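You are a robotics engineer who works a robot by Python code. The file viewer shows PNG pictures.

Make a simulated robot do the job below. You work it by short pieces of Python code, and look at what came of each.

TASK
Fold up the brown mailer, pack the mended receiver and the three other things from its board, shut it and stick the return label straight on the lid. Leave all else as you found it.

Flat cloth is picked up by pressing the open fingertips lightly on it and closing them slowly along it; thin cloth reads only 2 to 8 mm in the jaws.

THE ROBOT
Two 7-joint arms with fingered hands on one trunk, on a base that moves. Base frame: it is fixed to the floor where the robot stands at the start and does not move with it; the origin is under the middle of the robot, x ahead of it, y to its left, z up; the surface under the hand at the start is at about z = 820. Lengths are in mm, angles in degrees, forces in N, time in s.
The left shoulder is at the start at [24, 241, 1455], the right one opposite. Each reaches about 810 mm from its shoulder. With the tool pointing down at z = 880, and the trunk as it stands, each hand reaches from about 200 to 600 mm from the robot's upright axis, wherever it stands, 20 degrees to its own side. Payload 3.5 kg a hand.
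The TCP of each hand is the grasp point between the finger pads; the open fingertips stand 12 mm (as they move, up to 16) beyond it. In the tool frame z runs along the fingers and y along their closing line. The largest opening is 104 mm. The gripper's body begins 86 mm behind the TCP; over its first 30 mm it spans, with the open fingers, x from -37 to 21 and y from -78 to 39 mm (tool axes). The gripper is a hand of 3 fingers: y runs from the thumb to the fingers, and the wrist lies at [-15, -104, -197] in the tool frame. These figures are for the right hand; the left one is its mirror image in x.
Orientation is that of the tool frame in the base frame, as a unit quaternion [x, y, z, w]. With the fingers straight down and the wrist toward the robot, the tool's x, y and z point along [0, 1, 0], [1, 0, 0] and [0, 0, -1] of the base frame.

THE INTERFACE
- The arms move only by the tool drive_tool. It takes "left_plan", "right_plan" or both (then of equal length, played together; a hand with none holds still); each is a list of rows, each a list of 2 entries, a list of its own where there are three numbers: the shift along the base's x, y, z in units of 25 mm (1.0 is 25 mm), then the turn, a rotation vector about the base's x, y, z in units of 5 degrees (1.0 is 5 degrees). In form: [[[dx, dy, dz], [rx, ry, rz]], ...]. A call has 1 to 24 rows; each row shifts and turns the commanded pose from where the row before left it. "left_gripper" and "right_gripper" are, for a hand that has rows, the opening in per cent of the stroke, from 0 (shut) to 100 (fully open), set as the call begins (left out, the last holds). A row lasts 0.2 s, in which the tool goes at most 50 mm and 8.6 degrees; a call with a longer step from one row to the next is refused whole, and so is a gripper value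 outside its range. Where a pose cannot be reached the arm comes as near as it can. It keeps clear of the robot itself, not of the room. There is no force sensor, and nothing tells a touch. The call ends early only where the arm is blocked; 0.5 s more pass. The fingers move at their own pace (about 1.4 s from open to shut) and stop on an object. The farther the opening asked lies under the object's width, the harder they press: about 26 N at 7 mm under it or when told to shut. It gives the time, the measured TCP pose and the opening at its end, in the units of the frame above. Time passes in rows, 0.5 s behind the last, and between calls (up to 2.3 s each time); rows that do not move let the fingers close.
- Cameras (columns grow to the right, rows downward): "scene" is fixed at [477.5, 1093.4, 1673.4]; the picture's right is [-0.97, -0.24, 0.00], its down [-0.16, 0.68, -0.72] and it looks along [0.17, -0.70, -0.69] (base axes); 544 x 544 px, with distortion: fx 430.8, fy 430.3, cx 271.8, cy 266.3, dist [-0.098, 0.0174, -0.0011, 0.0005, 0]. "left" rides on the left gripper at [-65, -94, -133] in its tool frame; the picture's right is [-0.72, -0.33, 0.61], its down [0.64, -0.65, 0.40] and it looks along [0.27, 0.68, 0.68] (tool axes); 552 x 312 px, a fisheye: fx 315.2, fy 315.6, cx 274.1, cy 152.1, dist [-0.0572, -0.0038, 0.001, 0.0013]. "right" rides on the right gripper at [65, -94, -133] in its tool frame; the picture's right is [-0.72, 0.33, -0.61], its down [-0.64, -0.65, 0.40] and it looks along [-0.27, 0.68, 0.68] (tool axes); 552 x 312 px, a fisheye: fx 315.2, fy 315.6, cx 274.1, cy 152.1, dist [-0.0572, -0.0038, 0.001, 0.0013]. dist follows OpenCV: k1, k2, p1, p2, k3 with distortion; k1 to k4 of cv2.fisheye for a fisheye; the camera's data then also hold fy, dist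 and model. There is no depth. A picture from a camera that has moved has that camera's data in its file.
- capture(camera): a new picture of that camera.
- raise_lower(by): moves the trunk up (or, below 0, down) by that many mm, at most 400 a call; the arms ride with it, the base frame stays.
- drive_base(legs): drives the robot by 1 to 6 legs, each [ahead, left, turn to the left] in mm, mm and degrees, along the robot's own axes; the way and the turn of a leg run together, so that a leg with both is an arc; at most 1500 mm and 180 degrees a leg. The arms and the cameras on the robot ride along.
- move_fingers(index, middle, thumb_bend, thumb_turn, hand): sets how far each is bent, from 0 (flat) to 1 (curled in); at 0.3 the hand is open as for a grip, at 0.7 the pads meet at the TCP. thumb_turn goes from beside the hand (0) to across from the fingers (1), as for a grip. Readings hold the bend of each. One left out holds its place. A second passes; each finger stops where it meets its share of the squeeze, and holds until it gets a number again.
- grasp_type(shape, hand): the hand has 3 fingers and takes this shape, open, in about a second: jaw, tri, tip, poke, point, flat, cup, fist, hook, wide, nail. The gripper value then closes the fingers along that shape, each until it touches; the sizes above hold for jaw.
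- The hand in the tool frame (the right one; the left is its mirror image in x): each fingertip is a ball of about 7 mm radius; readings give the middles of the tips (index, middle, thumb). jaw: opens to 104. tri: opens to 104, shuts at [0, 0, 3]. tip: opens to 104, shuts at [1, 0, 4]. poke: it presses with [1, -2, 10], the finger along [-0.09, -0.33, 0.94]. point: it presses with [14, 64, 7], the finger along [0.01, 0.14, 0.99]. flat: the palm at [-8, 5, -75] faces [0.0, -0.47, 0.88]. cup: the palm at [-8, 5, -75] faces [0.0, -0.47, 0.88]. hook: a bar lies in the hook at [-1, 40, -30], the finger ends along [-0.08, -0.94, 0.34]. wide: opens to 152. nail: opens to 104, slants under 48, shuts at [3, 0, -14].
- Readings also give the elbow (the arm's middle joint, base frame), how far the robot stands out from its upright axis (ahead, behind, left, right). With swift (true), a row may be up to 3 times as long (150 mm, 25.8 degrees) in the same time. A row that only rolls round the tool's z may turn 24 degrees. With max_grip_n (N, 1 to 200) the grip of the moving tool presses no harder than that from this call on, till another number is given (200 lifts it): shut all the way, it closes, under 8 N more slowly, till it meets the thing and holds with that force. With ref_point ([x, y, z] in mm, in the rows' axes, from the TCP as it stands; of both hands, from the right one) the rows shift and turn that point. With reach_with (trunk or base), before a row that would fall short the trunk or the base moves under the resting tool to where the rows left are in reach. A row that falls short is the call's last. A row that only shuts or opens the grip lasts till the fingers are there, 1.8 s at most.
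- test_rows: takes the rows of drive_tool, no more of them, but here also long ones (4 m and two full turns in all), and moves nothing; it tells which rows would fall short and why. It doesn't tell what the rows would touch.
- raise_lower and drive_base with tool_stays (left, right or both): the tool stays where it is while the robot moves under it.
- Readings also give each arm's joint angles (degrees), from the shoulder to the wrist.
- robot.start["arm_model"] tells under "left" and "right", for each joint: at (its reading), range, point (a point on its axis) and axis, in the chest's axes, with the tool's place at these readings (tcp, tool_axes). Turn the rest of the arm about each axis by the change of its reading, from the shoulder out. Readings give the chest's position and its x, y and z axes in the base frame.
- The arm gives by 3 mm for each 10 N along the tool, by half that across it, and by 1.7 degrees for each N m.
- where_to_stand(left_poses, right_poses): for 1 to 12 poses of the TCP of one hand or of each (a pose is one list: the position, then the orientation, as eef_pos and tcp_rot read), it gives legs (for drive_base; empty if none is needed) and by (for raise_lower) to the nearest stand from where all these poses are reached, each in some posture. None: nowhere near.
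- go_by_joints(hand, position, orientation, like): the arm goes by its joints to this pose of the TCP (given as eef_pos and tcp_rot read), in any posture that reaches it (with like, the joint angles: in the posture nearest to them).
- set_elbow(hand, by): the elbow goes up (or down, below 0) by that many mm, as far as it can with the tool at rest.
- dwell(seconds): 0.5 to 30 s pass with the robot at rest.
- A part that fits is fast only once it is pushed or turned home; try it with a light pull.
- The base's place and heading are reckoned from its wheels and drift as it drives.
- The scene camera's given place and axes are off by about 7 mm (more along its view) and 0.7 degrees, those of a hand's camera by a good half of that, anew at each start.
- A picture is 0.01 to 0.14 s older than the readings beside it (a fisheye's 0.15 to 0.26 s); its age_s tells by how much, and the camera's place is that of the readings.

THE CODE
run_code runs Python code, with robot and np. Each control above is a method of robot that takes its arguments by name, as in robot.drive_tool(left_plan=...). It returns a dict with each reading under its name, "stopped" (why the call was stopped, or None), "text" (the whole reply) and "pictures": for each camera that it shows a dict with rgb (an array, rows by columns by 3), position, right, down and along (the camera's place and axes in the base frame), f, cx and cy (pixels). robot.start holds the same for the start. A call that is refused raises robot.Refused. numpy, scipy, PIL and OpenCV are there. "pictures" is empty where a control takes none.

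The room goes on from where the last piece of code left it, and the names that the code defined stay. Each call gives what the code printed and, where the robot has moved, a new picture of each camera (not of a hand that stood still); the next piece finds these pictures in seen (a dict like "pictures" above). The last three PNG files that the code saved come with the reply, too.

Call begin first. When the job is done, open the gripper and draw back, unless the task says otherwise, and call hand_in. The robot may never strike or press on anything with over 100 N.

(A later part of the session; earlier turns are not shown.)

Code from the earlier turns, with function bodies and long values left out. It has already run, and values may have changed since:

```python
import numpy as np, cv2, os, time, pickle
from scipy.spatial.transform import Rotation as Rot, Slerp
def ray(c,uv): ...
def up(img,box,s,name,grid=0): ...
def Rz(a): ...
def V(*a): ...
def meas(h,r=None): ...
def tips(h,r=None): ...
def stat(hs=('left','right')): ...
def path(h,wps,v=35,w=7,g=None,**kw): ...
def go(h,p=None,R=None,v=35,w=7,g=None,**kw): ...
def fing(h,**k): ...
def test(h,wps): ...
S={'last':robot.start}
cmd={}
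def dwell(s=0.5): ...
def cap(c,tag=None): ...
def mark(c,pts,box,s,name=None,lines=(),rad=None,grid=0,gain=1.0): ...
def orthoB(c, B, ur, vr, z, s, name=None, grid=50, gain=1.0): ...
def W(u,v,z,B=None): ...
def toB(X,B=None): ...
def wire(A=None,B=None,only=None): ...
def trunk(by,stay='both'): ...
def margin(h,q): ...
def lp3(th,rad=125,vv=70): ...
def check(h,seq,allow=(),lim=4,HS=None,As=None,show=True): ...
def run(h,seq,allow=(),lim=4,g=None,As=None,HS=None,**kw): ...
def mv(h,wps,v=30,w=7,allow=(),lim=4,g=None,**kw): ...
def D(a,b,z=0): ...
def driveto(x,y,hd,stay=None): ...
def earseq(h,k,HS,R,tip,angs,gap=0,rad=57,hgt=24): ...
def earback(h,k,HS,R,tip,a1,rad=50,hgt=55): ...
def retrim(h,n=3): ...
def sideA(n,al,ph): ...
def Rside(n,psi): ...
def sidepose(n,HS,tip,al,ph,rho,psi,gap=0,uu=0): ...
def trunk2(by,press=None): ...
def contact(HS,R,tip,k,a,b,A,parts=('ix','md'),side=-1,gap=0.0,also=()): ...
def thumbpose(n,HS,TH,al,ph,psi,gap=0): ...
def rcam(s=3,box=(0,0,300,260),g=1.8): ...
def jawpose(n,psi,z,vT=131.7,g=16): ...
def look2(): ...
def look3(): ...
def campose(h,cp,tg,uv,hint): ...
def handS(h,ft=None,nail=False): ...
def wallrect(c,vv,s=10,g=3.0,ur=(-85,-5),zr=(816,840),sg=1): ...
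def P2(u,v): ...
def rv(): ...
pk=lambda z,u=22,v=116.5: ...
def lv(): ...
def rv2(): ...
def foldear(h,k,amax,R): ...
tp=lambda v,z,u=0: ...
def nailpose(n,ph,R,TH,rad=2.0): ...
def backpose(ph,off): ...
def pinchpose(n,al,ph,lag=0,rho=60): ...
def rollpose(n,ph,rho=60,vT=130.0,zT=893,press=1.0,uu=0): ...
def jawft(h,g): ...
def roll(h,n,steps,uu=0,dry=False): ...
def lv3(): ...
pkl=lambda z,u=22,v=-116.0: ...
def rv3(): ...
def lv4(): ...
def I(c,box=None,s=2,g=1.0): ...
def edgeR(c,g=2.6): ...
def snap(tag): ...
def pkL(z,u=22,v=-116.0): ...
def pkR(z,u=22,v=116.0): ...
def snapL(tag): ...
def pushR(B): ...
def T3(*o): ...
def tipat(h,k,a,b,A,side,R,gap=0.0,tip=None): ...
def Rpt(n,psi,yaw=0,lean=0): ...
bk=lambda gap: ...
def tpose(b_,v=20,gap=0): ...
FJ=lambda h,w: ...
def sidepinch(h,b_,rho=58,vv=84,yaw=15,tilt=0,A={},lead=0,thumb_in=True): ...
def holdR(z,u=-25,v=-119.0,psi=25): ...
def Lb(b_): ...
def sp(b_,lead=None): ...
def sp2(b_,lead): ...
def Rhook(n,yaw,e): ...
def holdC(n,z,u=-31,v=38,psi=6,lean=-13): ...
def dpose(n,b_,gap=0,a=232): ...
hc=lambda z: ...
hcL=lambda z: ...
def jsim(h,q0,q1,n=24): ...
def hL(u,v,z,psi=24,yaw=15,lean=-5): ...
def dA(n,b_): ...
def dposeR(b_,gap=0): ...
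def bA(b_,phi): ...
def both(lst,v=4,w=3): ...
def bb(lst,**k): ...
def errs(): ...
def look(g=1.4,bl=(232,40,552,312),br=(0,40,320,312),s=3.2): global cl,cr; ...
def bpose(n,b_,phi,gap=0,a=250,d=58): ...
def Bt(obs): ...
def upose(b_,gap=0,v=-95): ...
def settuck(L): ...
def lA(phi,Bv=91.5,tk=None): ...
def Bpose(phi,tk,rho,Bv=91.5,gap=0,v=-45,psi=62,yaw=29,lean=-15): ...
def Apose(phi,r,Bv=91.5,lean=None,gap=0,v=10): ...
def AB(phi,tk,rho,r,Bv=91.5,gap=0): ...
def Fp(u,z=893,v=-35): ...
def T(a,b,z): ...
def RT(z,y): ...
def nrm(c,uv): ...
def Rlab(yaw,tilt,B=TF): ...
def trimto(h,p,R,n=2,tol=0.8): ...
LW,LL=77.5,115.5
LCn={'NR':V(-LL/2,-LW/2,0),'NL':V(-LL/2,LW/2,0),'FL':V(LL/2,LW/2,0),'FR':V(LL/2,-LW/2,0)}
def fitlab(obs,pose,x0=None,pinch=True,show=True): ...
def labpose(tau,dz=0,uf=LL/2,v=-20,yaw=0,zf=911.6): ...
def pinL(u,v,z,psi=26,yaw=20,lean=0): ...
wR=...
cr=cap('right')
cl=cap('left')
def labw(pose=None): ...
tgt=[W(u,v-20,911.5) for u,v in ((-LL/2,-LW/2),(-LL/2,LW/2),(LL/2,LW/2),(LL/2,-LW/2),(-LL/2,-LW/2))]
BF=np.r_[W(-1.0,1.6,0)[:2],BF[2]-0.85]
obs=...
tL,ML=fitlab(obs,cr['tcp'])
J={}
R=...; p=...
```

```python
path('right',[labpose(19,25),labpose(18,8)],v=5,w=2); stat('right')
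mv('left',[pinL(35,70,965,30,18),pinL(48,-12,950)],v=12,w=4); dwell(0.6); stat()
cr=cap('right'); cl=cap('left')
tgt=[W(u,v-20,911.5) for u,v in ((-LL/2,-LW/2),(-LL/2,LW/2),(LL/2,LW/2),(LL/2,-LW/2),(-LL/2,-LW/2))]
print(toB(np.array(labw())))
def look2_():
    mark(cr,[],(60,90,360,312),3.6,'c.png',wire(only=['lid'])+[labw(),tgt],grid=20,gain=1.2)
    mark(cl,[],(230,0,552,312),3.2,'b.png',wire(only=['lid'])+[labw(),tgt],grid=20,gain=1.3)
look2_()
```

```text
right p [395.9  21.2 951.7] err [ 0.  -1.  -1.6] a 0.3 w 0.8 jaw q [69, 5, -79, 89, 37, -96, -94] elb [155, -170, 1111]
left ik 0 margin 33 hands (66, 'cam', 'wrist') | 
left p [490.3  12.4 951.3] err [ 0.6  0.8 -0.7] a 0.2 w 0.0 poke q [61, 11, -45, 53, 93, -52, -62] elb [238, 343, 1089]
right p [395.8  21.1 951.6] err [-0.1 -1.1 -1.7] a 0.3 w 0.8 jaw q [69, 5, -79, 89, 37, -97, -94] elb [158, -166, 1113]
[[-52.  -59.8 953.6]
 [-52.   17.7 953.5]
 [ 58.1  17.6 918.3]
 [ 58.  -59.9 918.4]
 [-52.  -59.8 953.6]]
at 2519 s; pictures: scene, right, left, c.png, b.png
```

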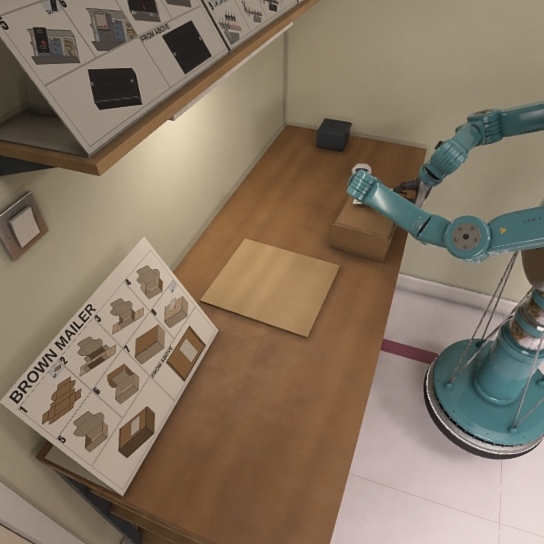

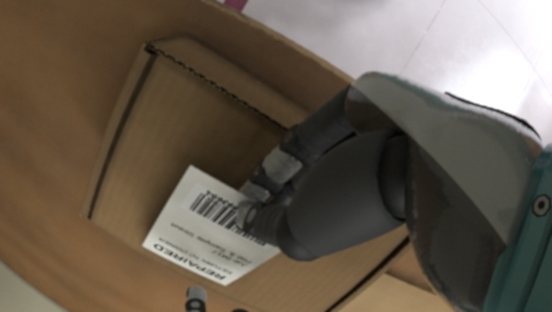

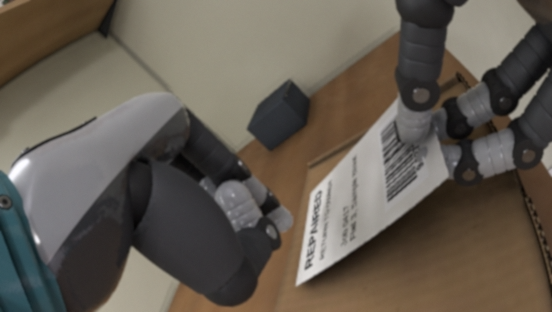

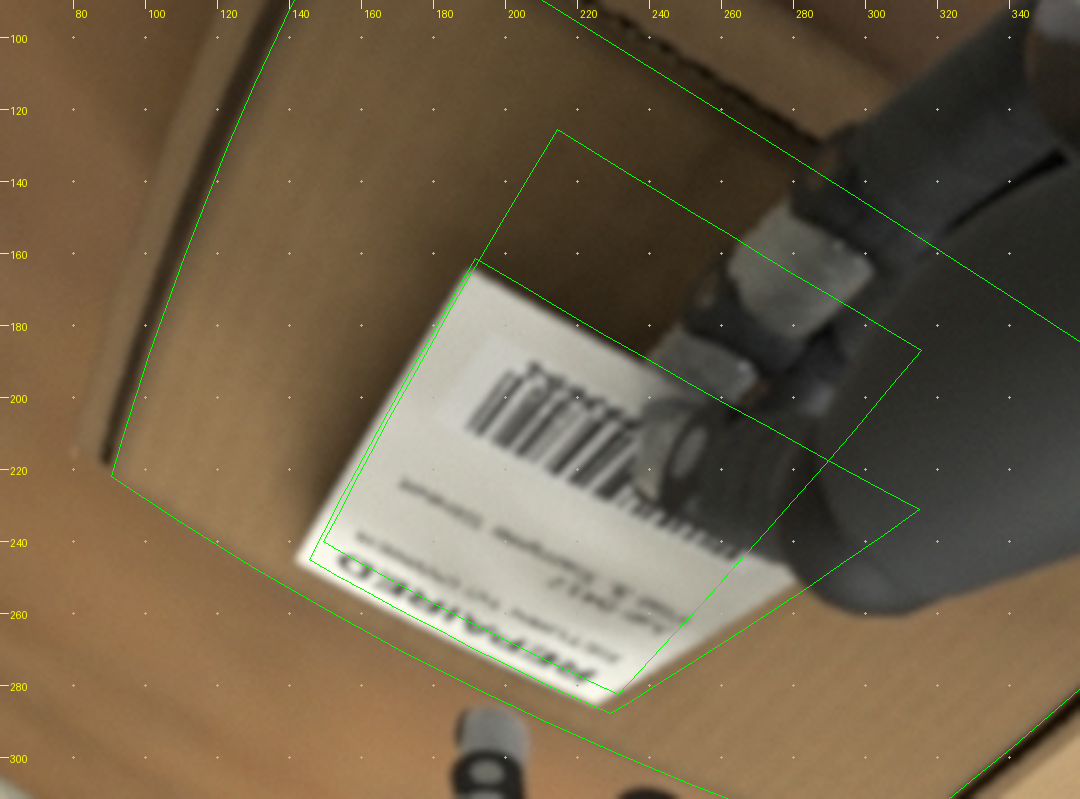

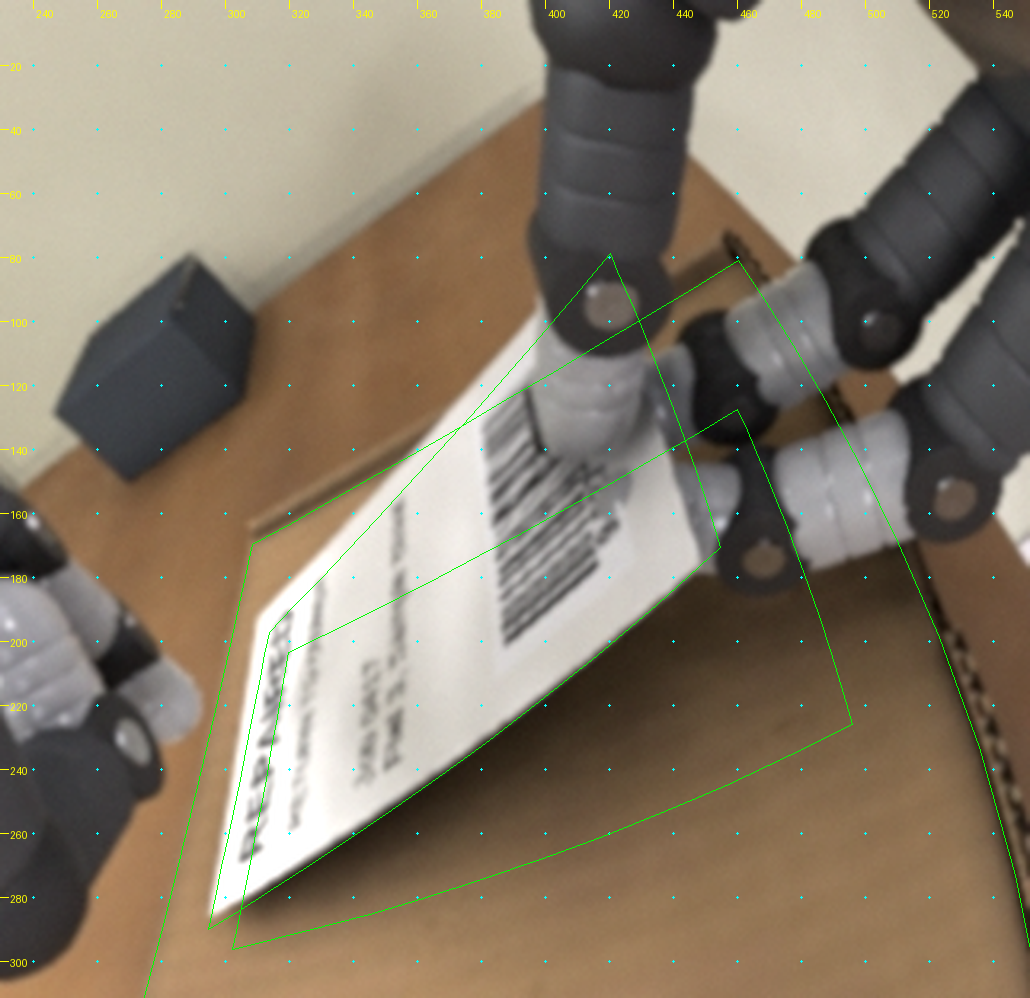

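```python
obs=[(cr,(189.3,163.8),'NR'),(cr,(141.2,245.2),'FR'),(cr,(225.6,286.2),'FL'),(cr,(275,254.5),('NL','FL'))]
fitlab(obs,cr['tcp'])
tL,ML=fitlab(obs+[(cl,(294.5,287),'FL'),(cl,(309.5,192),'FR'),(cl,(448,175),'NL')],cr['tcp'])
print('pinch in label frame',ML.T@(V(0,-0.3,2.5)-tL)); print(toB(np.array(labw())))
off=-(meas('right')[0]-cmd['right'][0])
p,R=labpose(17.5,4); go('right',p+off*V(1,1,0.5),R,v=3,w=1.5)
p,R=labpose(17.5,0); go('right',p+off*V(1,1,0.5),R,v=2,w=1.5); print(toB(np.array(labw())))
go('left',*pinL(51,-20,928),v=6); dwell(0.5); stat()
cr=cap('right'); cl=cap('left'); look2_()
```

```text
label in tool [-2.3 -8.  50.3  8.9 -8.7 -6.9] res [-0.2 -0.1 -0.   0.2 -0.2 -0.4  0.6  0.3]
label in tool [-2.2 -8.5 51.3  8.6 -8.6 -6.3] res [-1.   0.9 -0.8  0.1 -1.6  0.3  1.  -0.6 -0.2  1.5  1.2  1.6  0.1 -0.3]
pinch in label frame [-49.3   5.2  -0.3]
[[-50.3 -60.4 955.4]
 [-49.3  17.  952.2]
 [ 60.7  14.1 917. ]
 [ 59.6 -63.3 920.2]
 [-50.3 -60.4 955.4]]
[[-51.1 -57.2 945.5]
 [-51.2  20.3 945.8]
 [ 58.9  20.6 910.9]
 [ 59.  -56.9 910.6]
 [-51.1 -57.2 945.5]]
left p [490.6   3.5 929.3] err [-0.6  0.3 -0.7] a 0.2 w 0.0 poke q [61, 8, -44, 46, 94, -52, -67] elb [237, 325, 1086]
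right p [395.   24.7 943.7] err [ 1.4  0.2 -1.5] a 0.2 w 0.7 jaw q [68, 6, -79, 90, 36, -94, -93] elb [153, -174, 1106]
at 2522 s; pictures: scene, right, left, c.png, b.png
```

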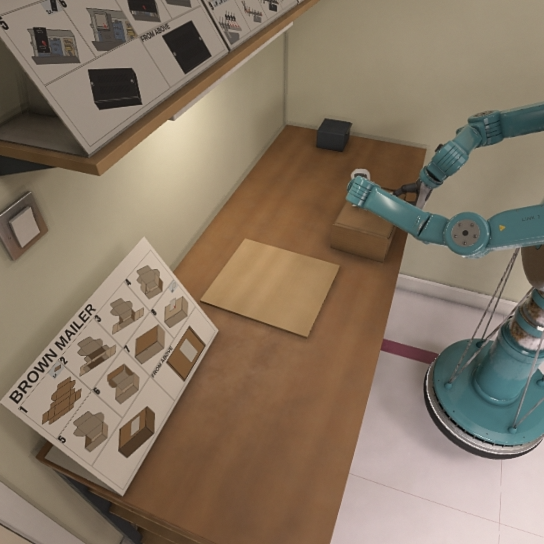

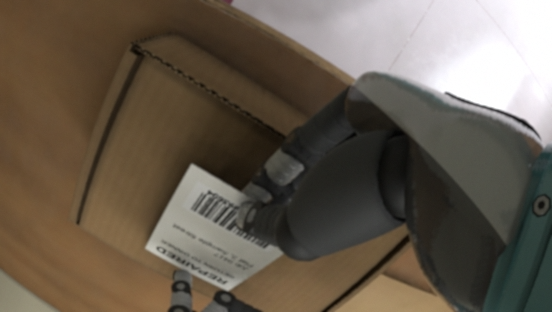

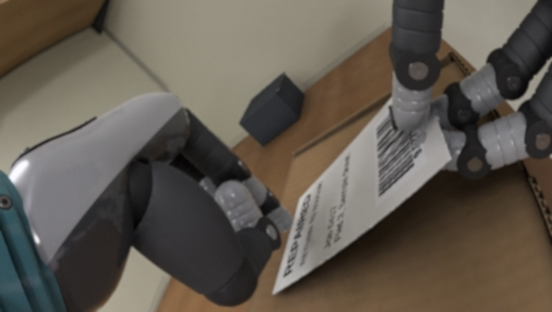

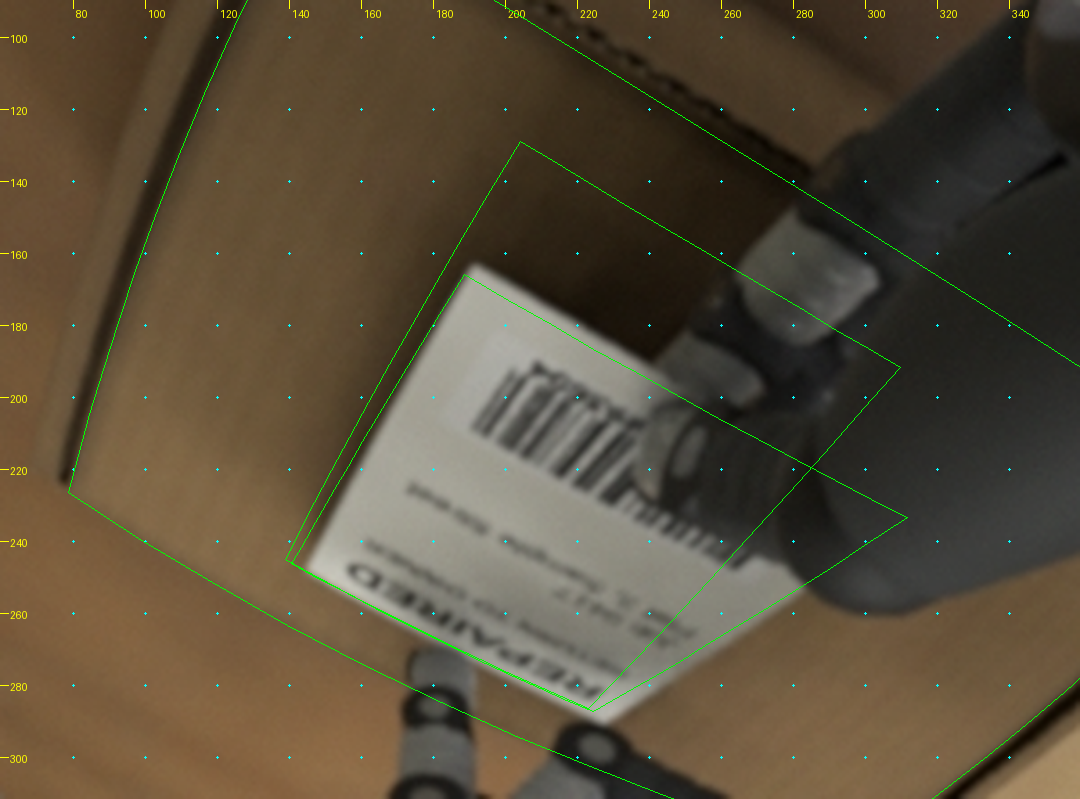

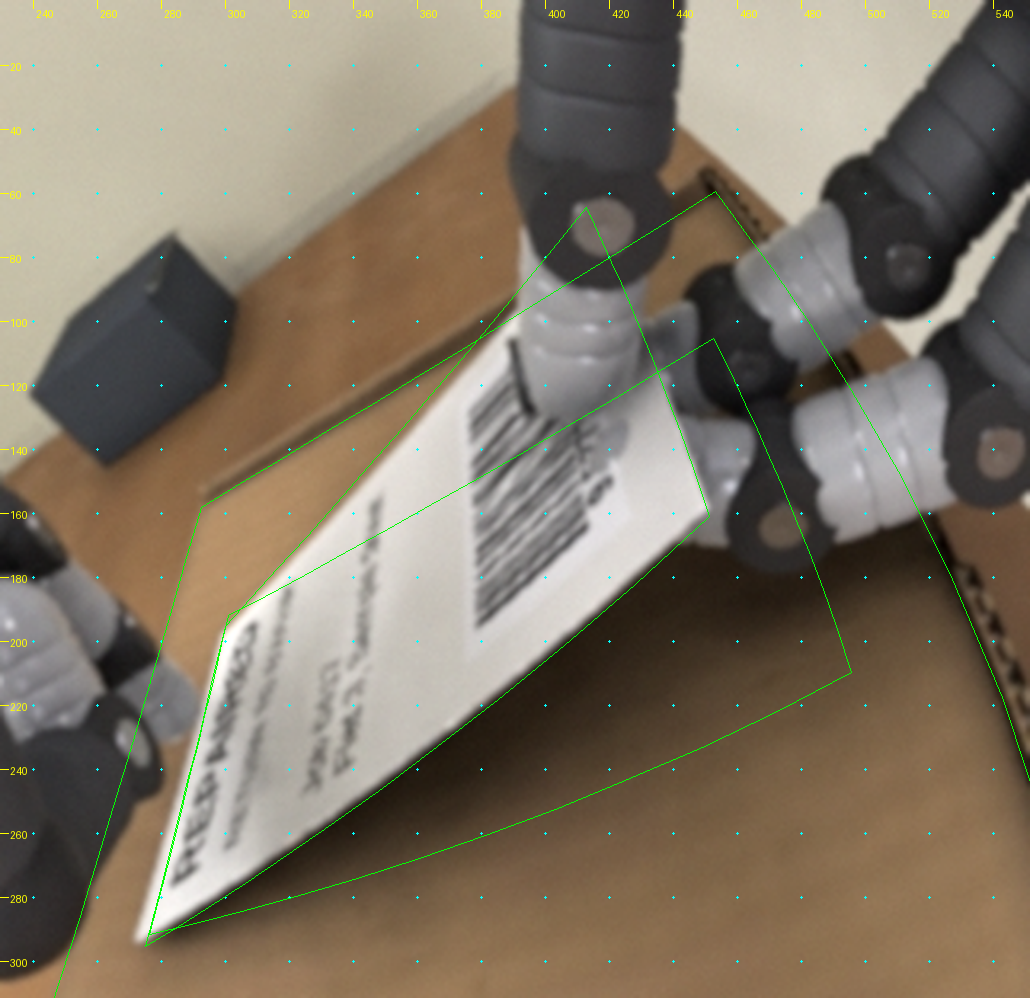

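```python
for z in (924,921.5,919.8):
    go('left',*pinL(50,-18,z),v=2); print(z,Rz(-BF[2])@(meas('left')[0]-cmd['left'][0]),toB(tips('left')[0]))
print({k:v for k,v in S['last'].items() if 'bend' in k or 'finger' in k and 'right' in k})
dwell(0.5); cr=cap('right'); cl=cap('left'); look2_()
```

```text
924 [ 0.2  0.9 -0.6] [ 50.8 -16.8 922.8]
921.5 [ 0.9 -0.2  1.6] [ 51.5 -17.9 922.5]
919.8 [-0.4 -0.2  1.1] [ 50.2 -17.9 920.3]
{'left_bend': [0.71, 0.93, 1.0, 1.0], 'right_bend': [0.71, 0.7, 0.71, 1.0], 'right_fingertips': [[4.8, 5.6, 4.0], [-10.3, 6.8, 3.6], [0.9, -5.7, 1.9]]}
at 2525 s; pictures: scene, left, c.png, b.png
```

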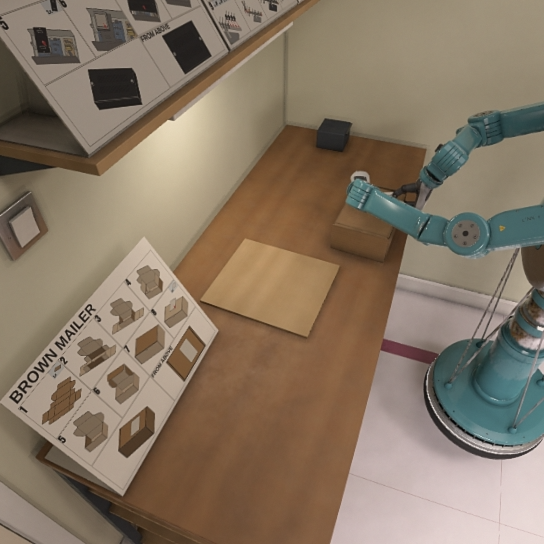

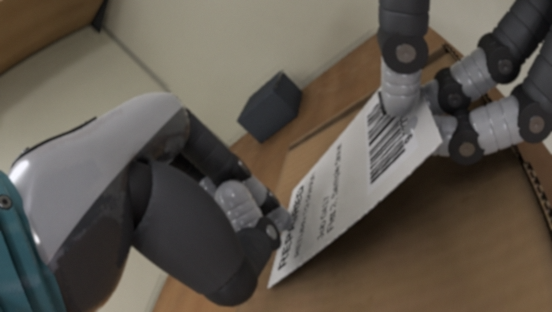

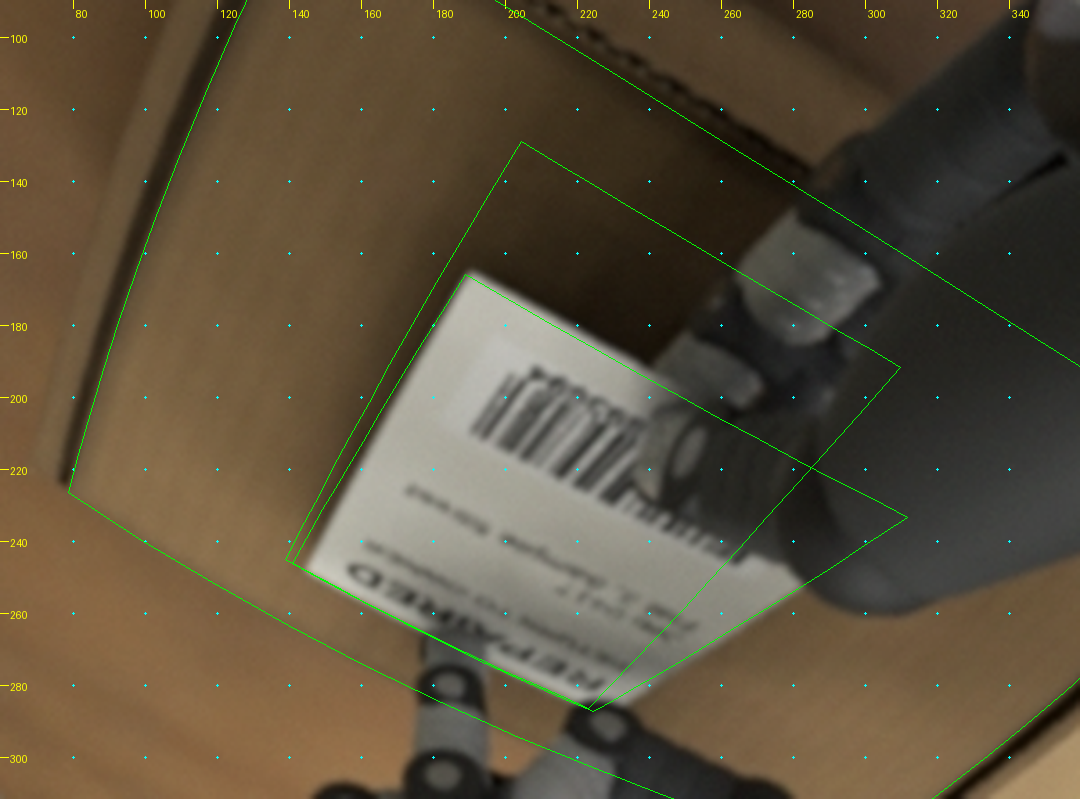

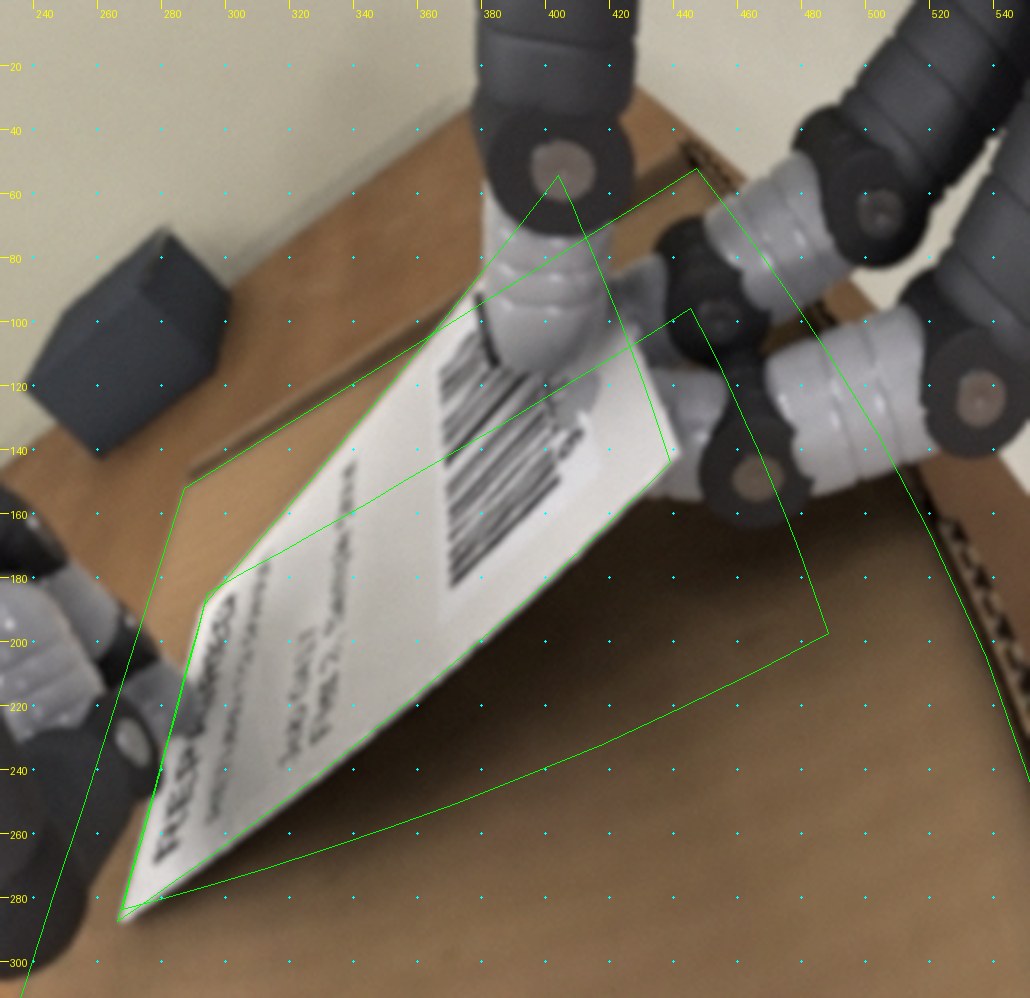

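```python
go('left',*pinL(50,-18,919),v=1)
fing('right',thumb_bend=0.55); print(S['last']['right_bend'],S['last']['right_fingertips'])
dwell(0.5); c_a=cap('left')
pr=cmd['right']; pl=cmd['left']
both([((pl[0]+V(0,0,-0.4),pl[1]),(pr[0]+D(-7,0,0),pr[1])),((pl[0]+V(0,0,-1.0),pl[1]),(pr[0]+D(-14,0,0),pr[1]))],v=1.5); errs()
dwell(0.5); cr=cap('right'); cl=cap('left')
mark(cr,[],(60,90,360,312),3.6,'c.png',wire(only=['lid'])+[tgt],grid=20,gain=1.2)
mark(cl,[],(230,0,552,312),3.2,'b.png',wire(only=['lid'])+[tgt],grid=20,gain=1.3); up(c_a,(230,0,552,312),2.5,'a.png')
```

```text
[0.7, 0.7, 0.58, 1.0] [[4.8, 5.6, 4.0], [-10.3, 6.8, 3.6], [-0.8, -27.0, 2.7]]
L [ 1.  -0.3  0.4] [-1.8, -0.2, 3.1] R [-0.   0.3 -1. ] [5.0, 4.3, 3.5]
at 2530 s; pictures: scene, right, c.png, b.png, a.png
```

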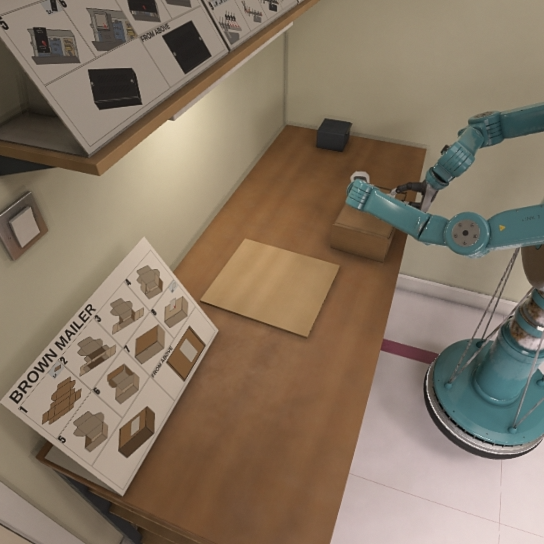

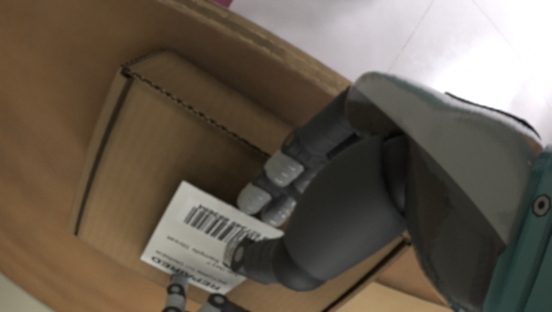

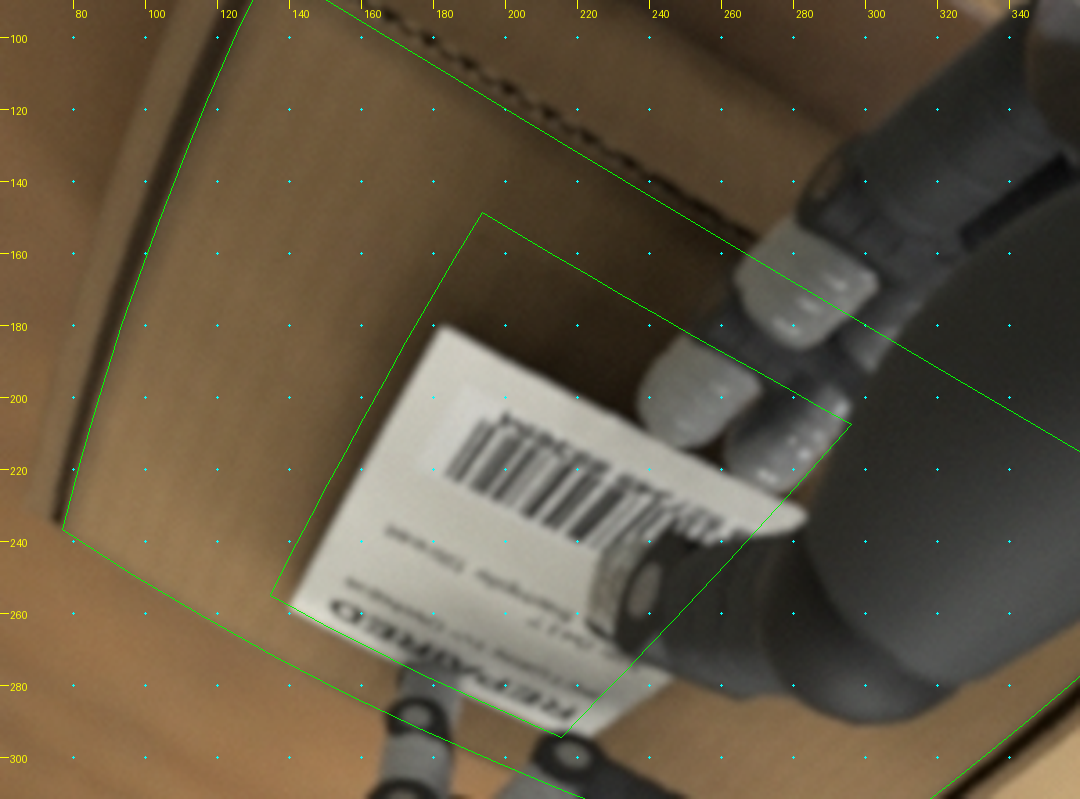

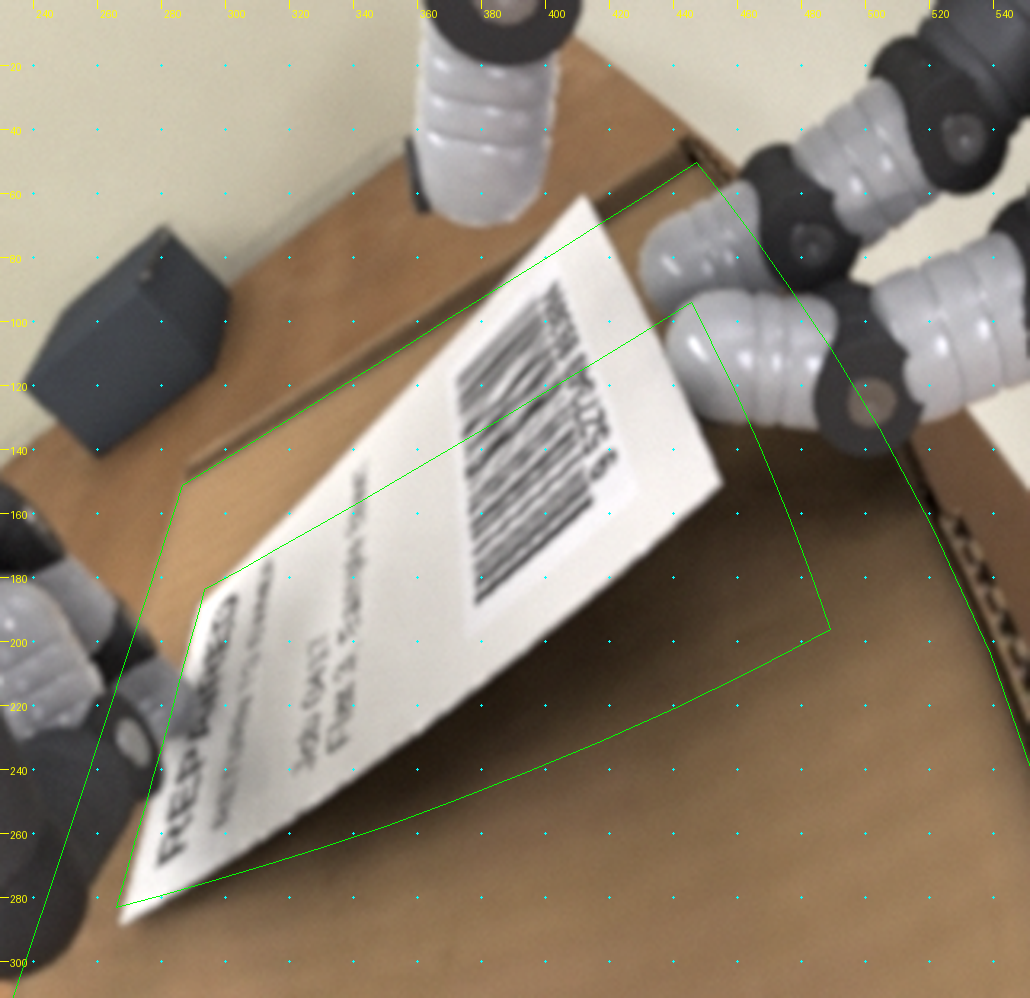

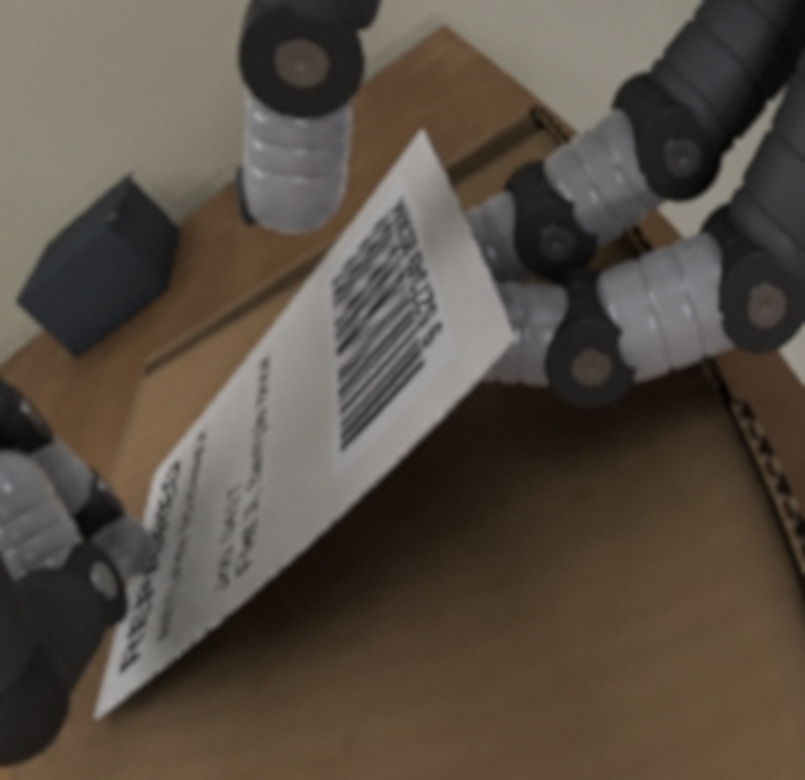

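```python
pr=cmd['right']; pl=cmd['left']
both([((pl[0]+V(0,0,-0.8),pl[1]),(pr[0]+D(-4,0,0),pr[1])),((pl[0]+V(0,0,-2.2),pl[1]),(pr[0]+D(-10,0,0),pr[1])),((pl[0]+V(0,0,-3),pl[1]),(pr[0]+D(-24,0,2),pr[1]))],v=1.5); errs(); print(toB(tips('left')[0]))
dwell(0.5); cr=cap('right'); cl=cap('left')
mark(cr,[],(60,90,360,312),3.6,'c.png',wire(only=['lid'])+[tgt],grid=20,gain=1.2)
mark(cl,[],(230,0,552,312),3.2,'b.png',wire(only=['lid'])+[tgt],grid=20,gain=1.3)
orthoB(cr,BF,(-110,110),(-150,150),911.5,4,'a.png',grid=20,gain=1.4)
```

```text
L [-0.2 -1.4  2.6] [-4.1, -10.2, -1.6] R [-1.1 -0.8 -0.8] [5.0, 4.3, 3.5]
[ 44.5  -8.4 916.5]
at 2535 s; pictures: scene, right, c.png, b.png, a.png
```

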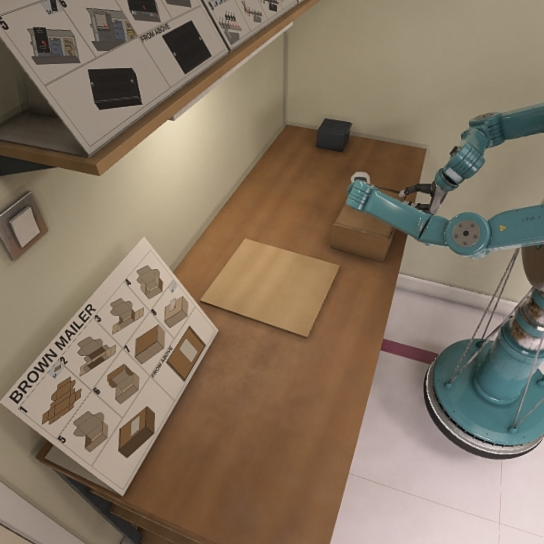

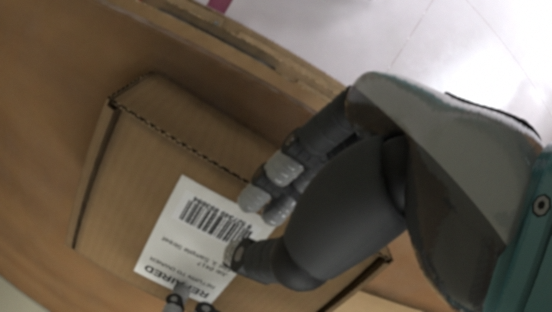

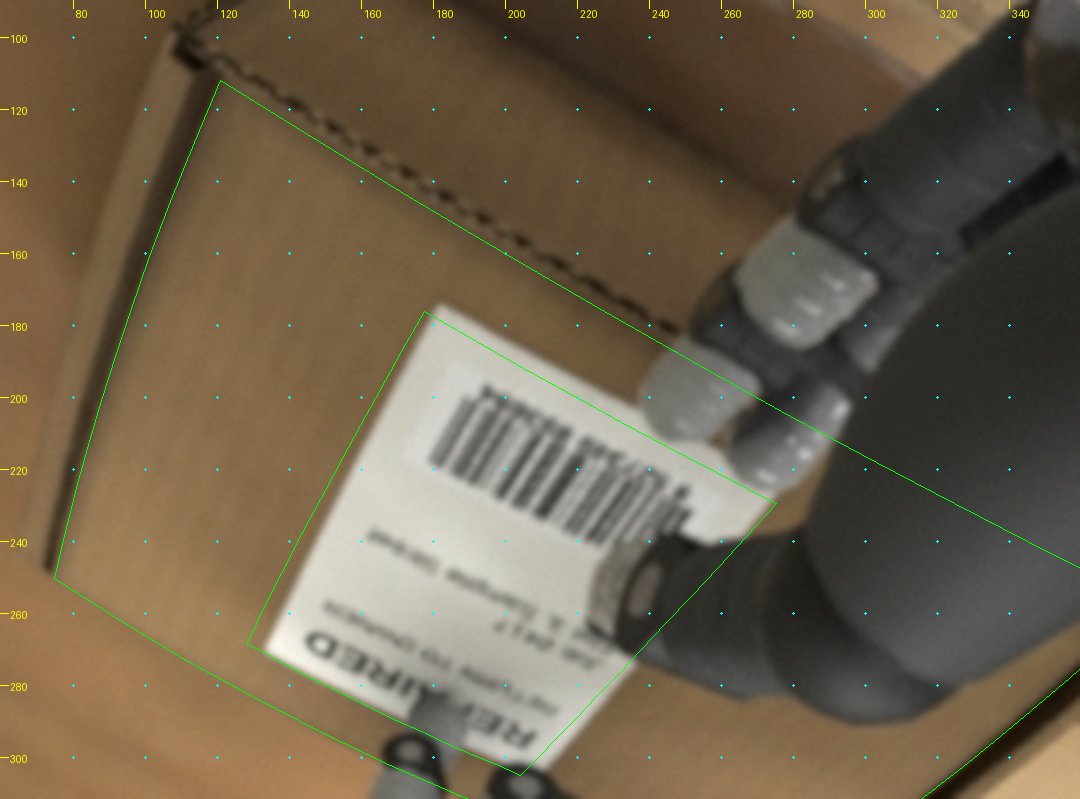

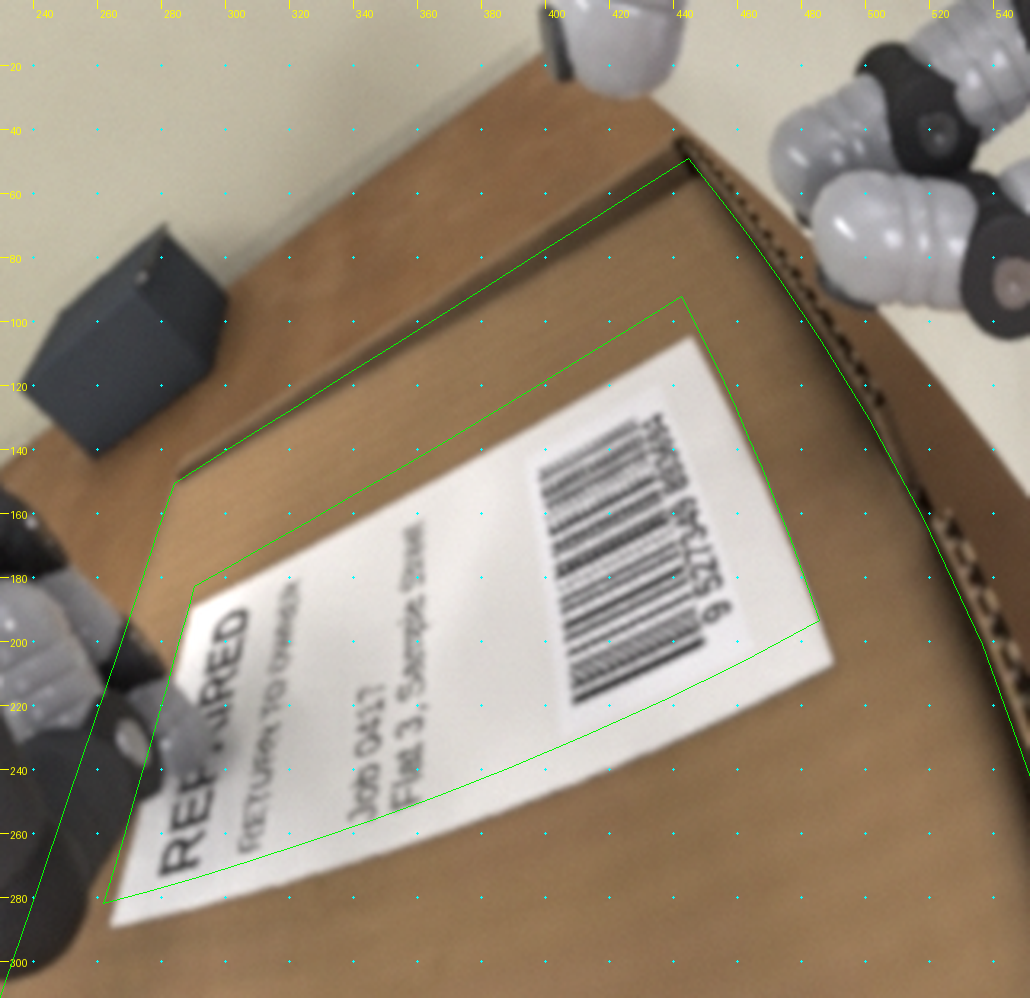

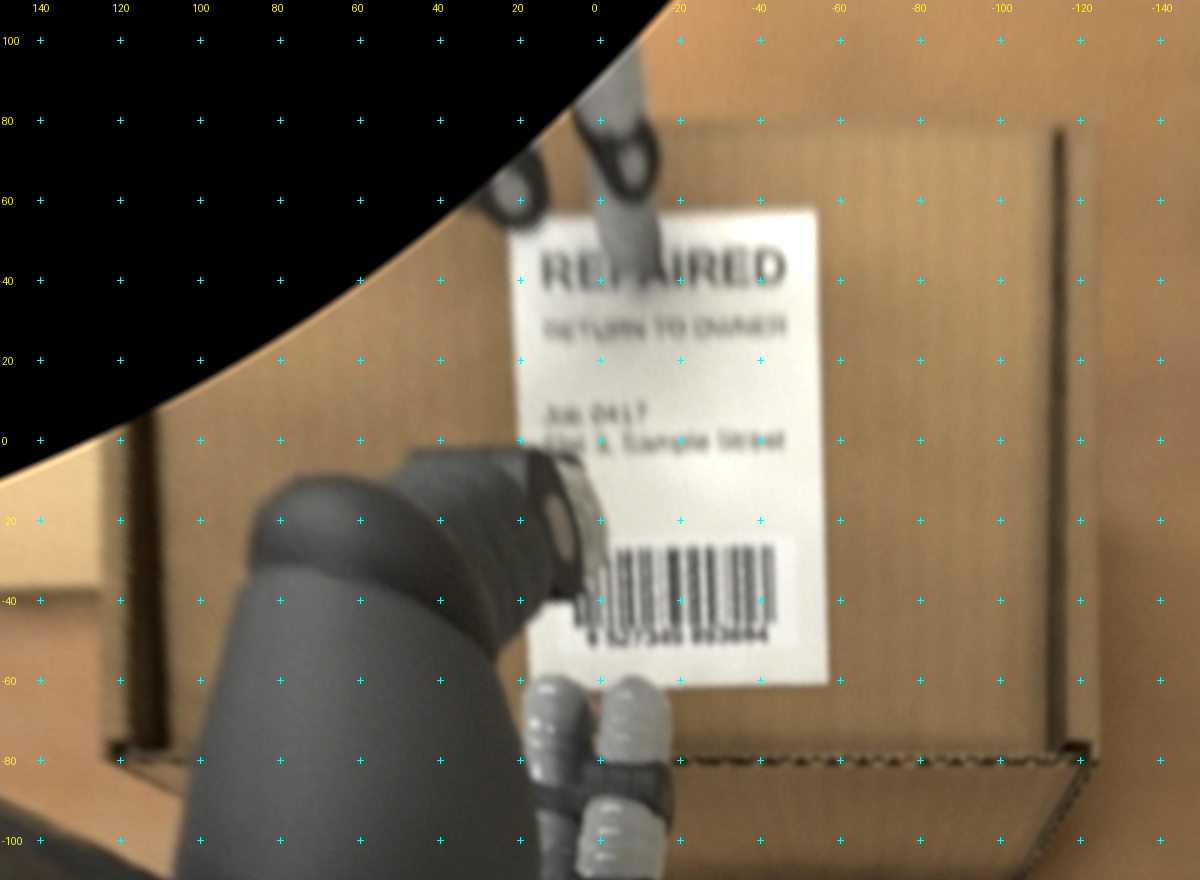

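```python
pr=cmd['right']
go('left',*pinL(50,-18,930),v=3)
path('right',[(pr[0]+D(-30,-10,15),pr[1]),(pr[0]+D(-35,-110,50),pr[1])],v=10); print(S['last']['left_fingertips'][0])
def press(u,v,F=4.2,z0=919.,zmin=905,hold=1.0):
    P=lambda z: pinL(u,v,z,29,15)
    go('left',*P(930),v=12,w=4); e0=(meas('left')[0]-cmd['left'][0])[2]
    z=z0
    while True:
        go('left',*P(z),v=2.5); e=(meas('left')[0]-cmd['left'][0])[2]
        if e>=F or z<=zmin: break
        z-=max(1.2,min(2.5,F-e))
    dwell(hold); print('press',u,v,'cmd z %.1f'%z,'err %.1f (free %.1f)'%(e,e0),toB(tips('left')[0]),S['last']['left_fingertips'][0])
    go('left',*P(930),v=4)
press(0,-17)
dwell(0.5); cr=cap('right'); cl=cap('left')
orthoB(cr,BF,(-110,110),(-150,150),909,4,'a.png',grid=20,gain=1.4); mark(cl,[],(200,0,552,312),3,'b.png',wire(only=['lid'])+[tgt],grid=20,gain=1.3)
```

```text
[-2.2, -0.1, 2.6]
press 0 -17 cmd z 909.1 err 5.3 (free -1.3) [  1.1 -15.5 912.4] [-2.8, 0.1, 3.1]
at 2549 s; pictures: scene, right, left, a.png, b.png
```

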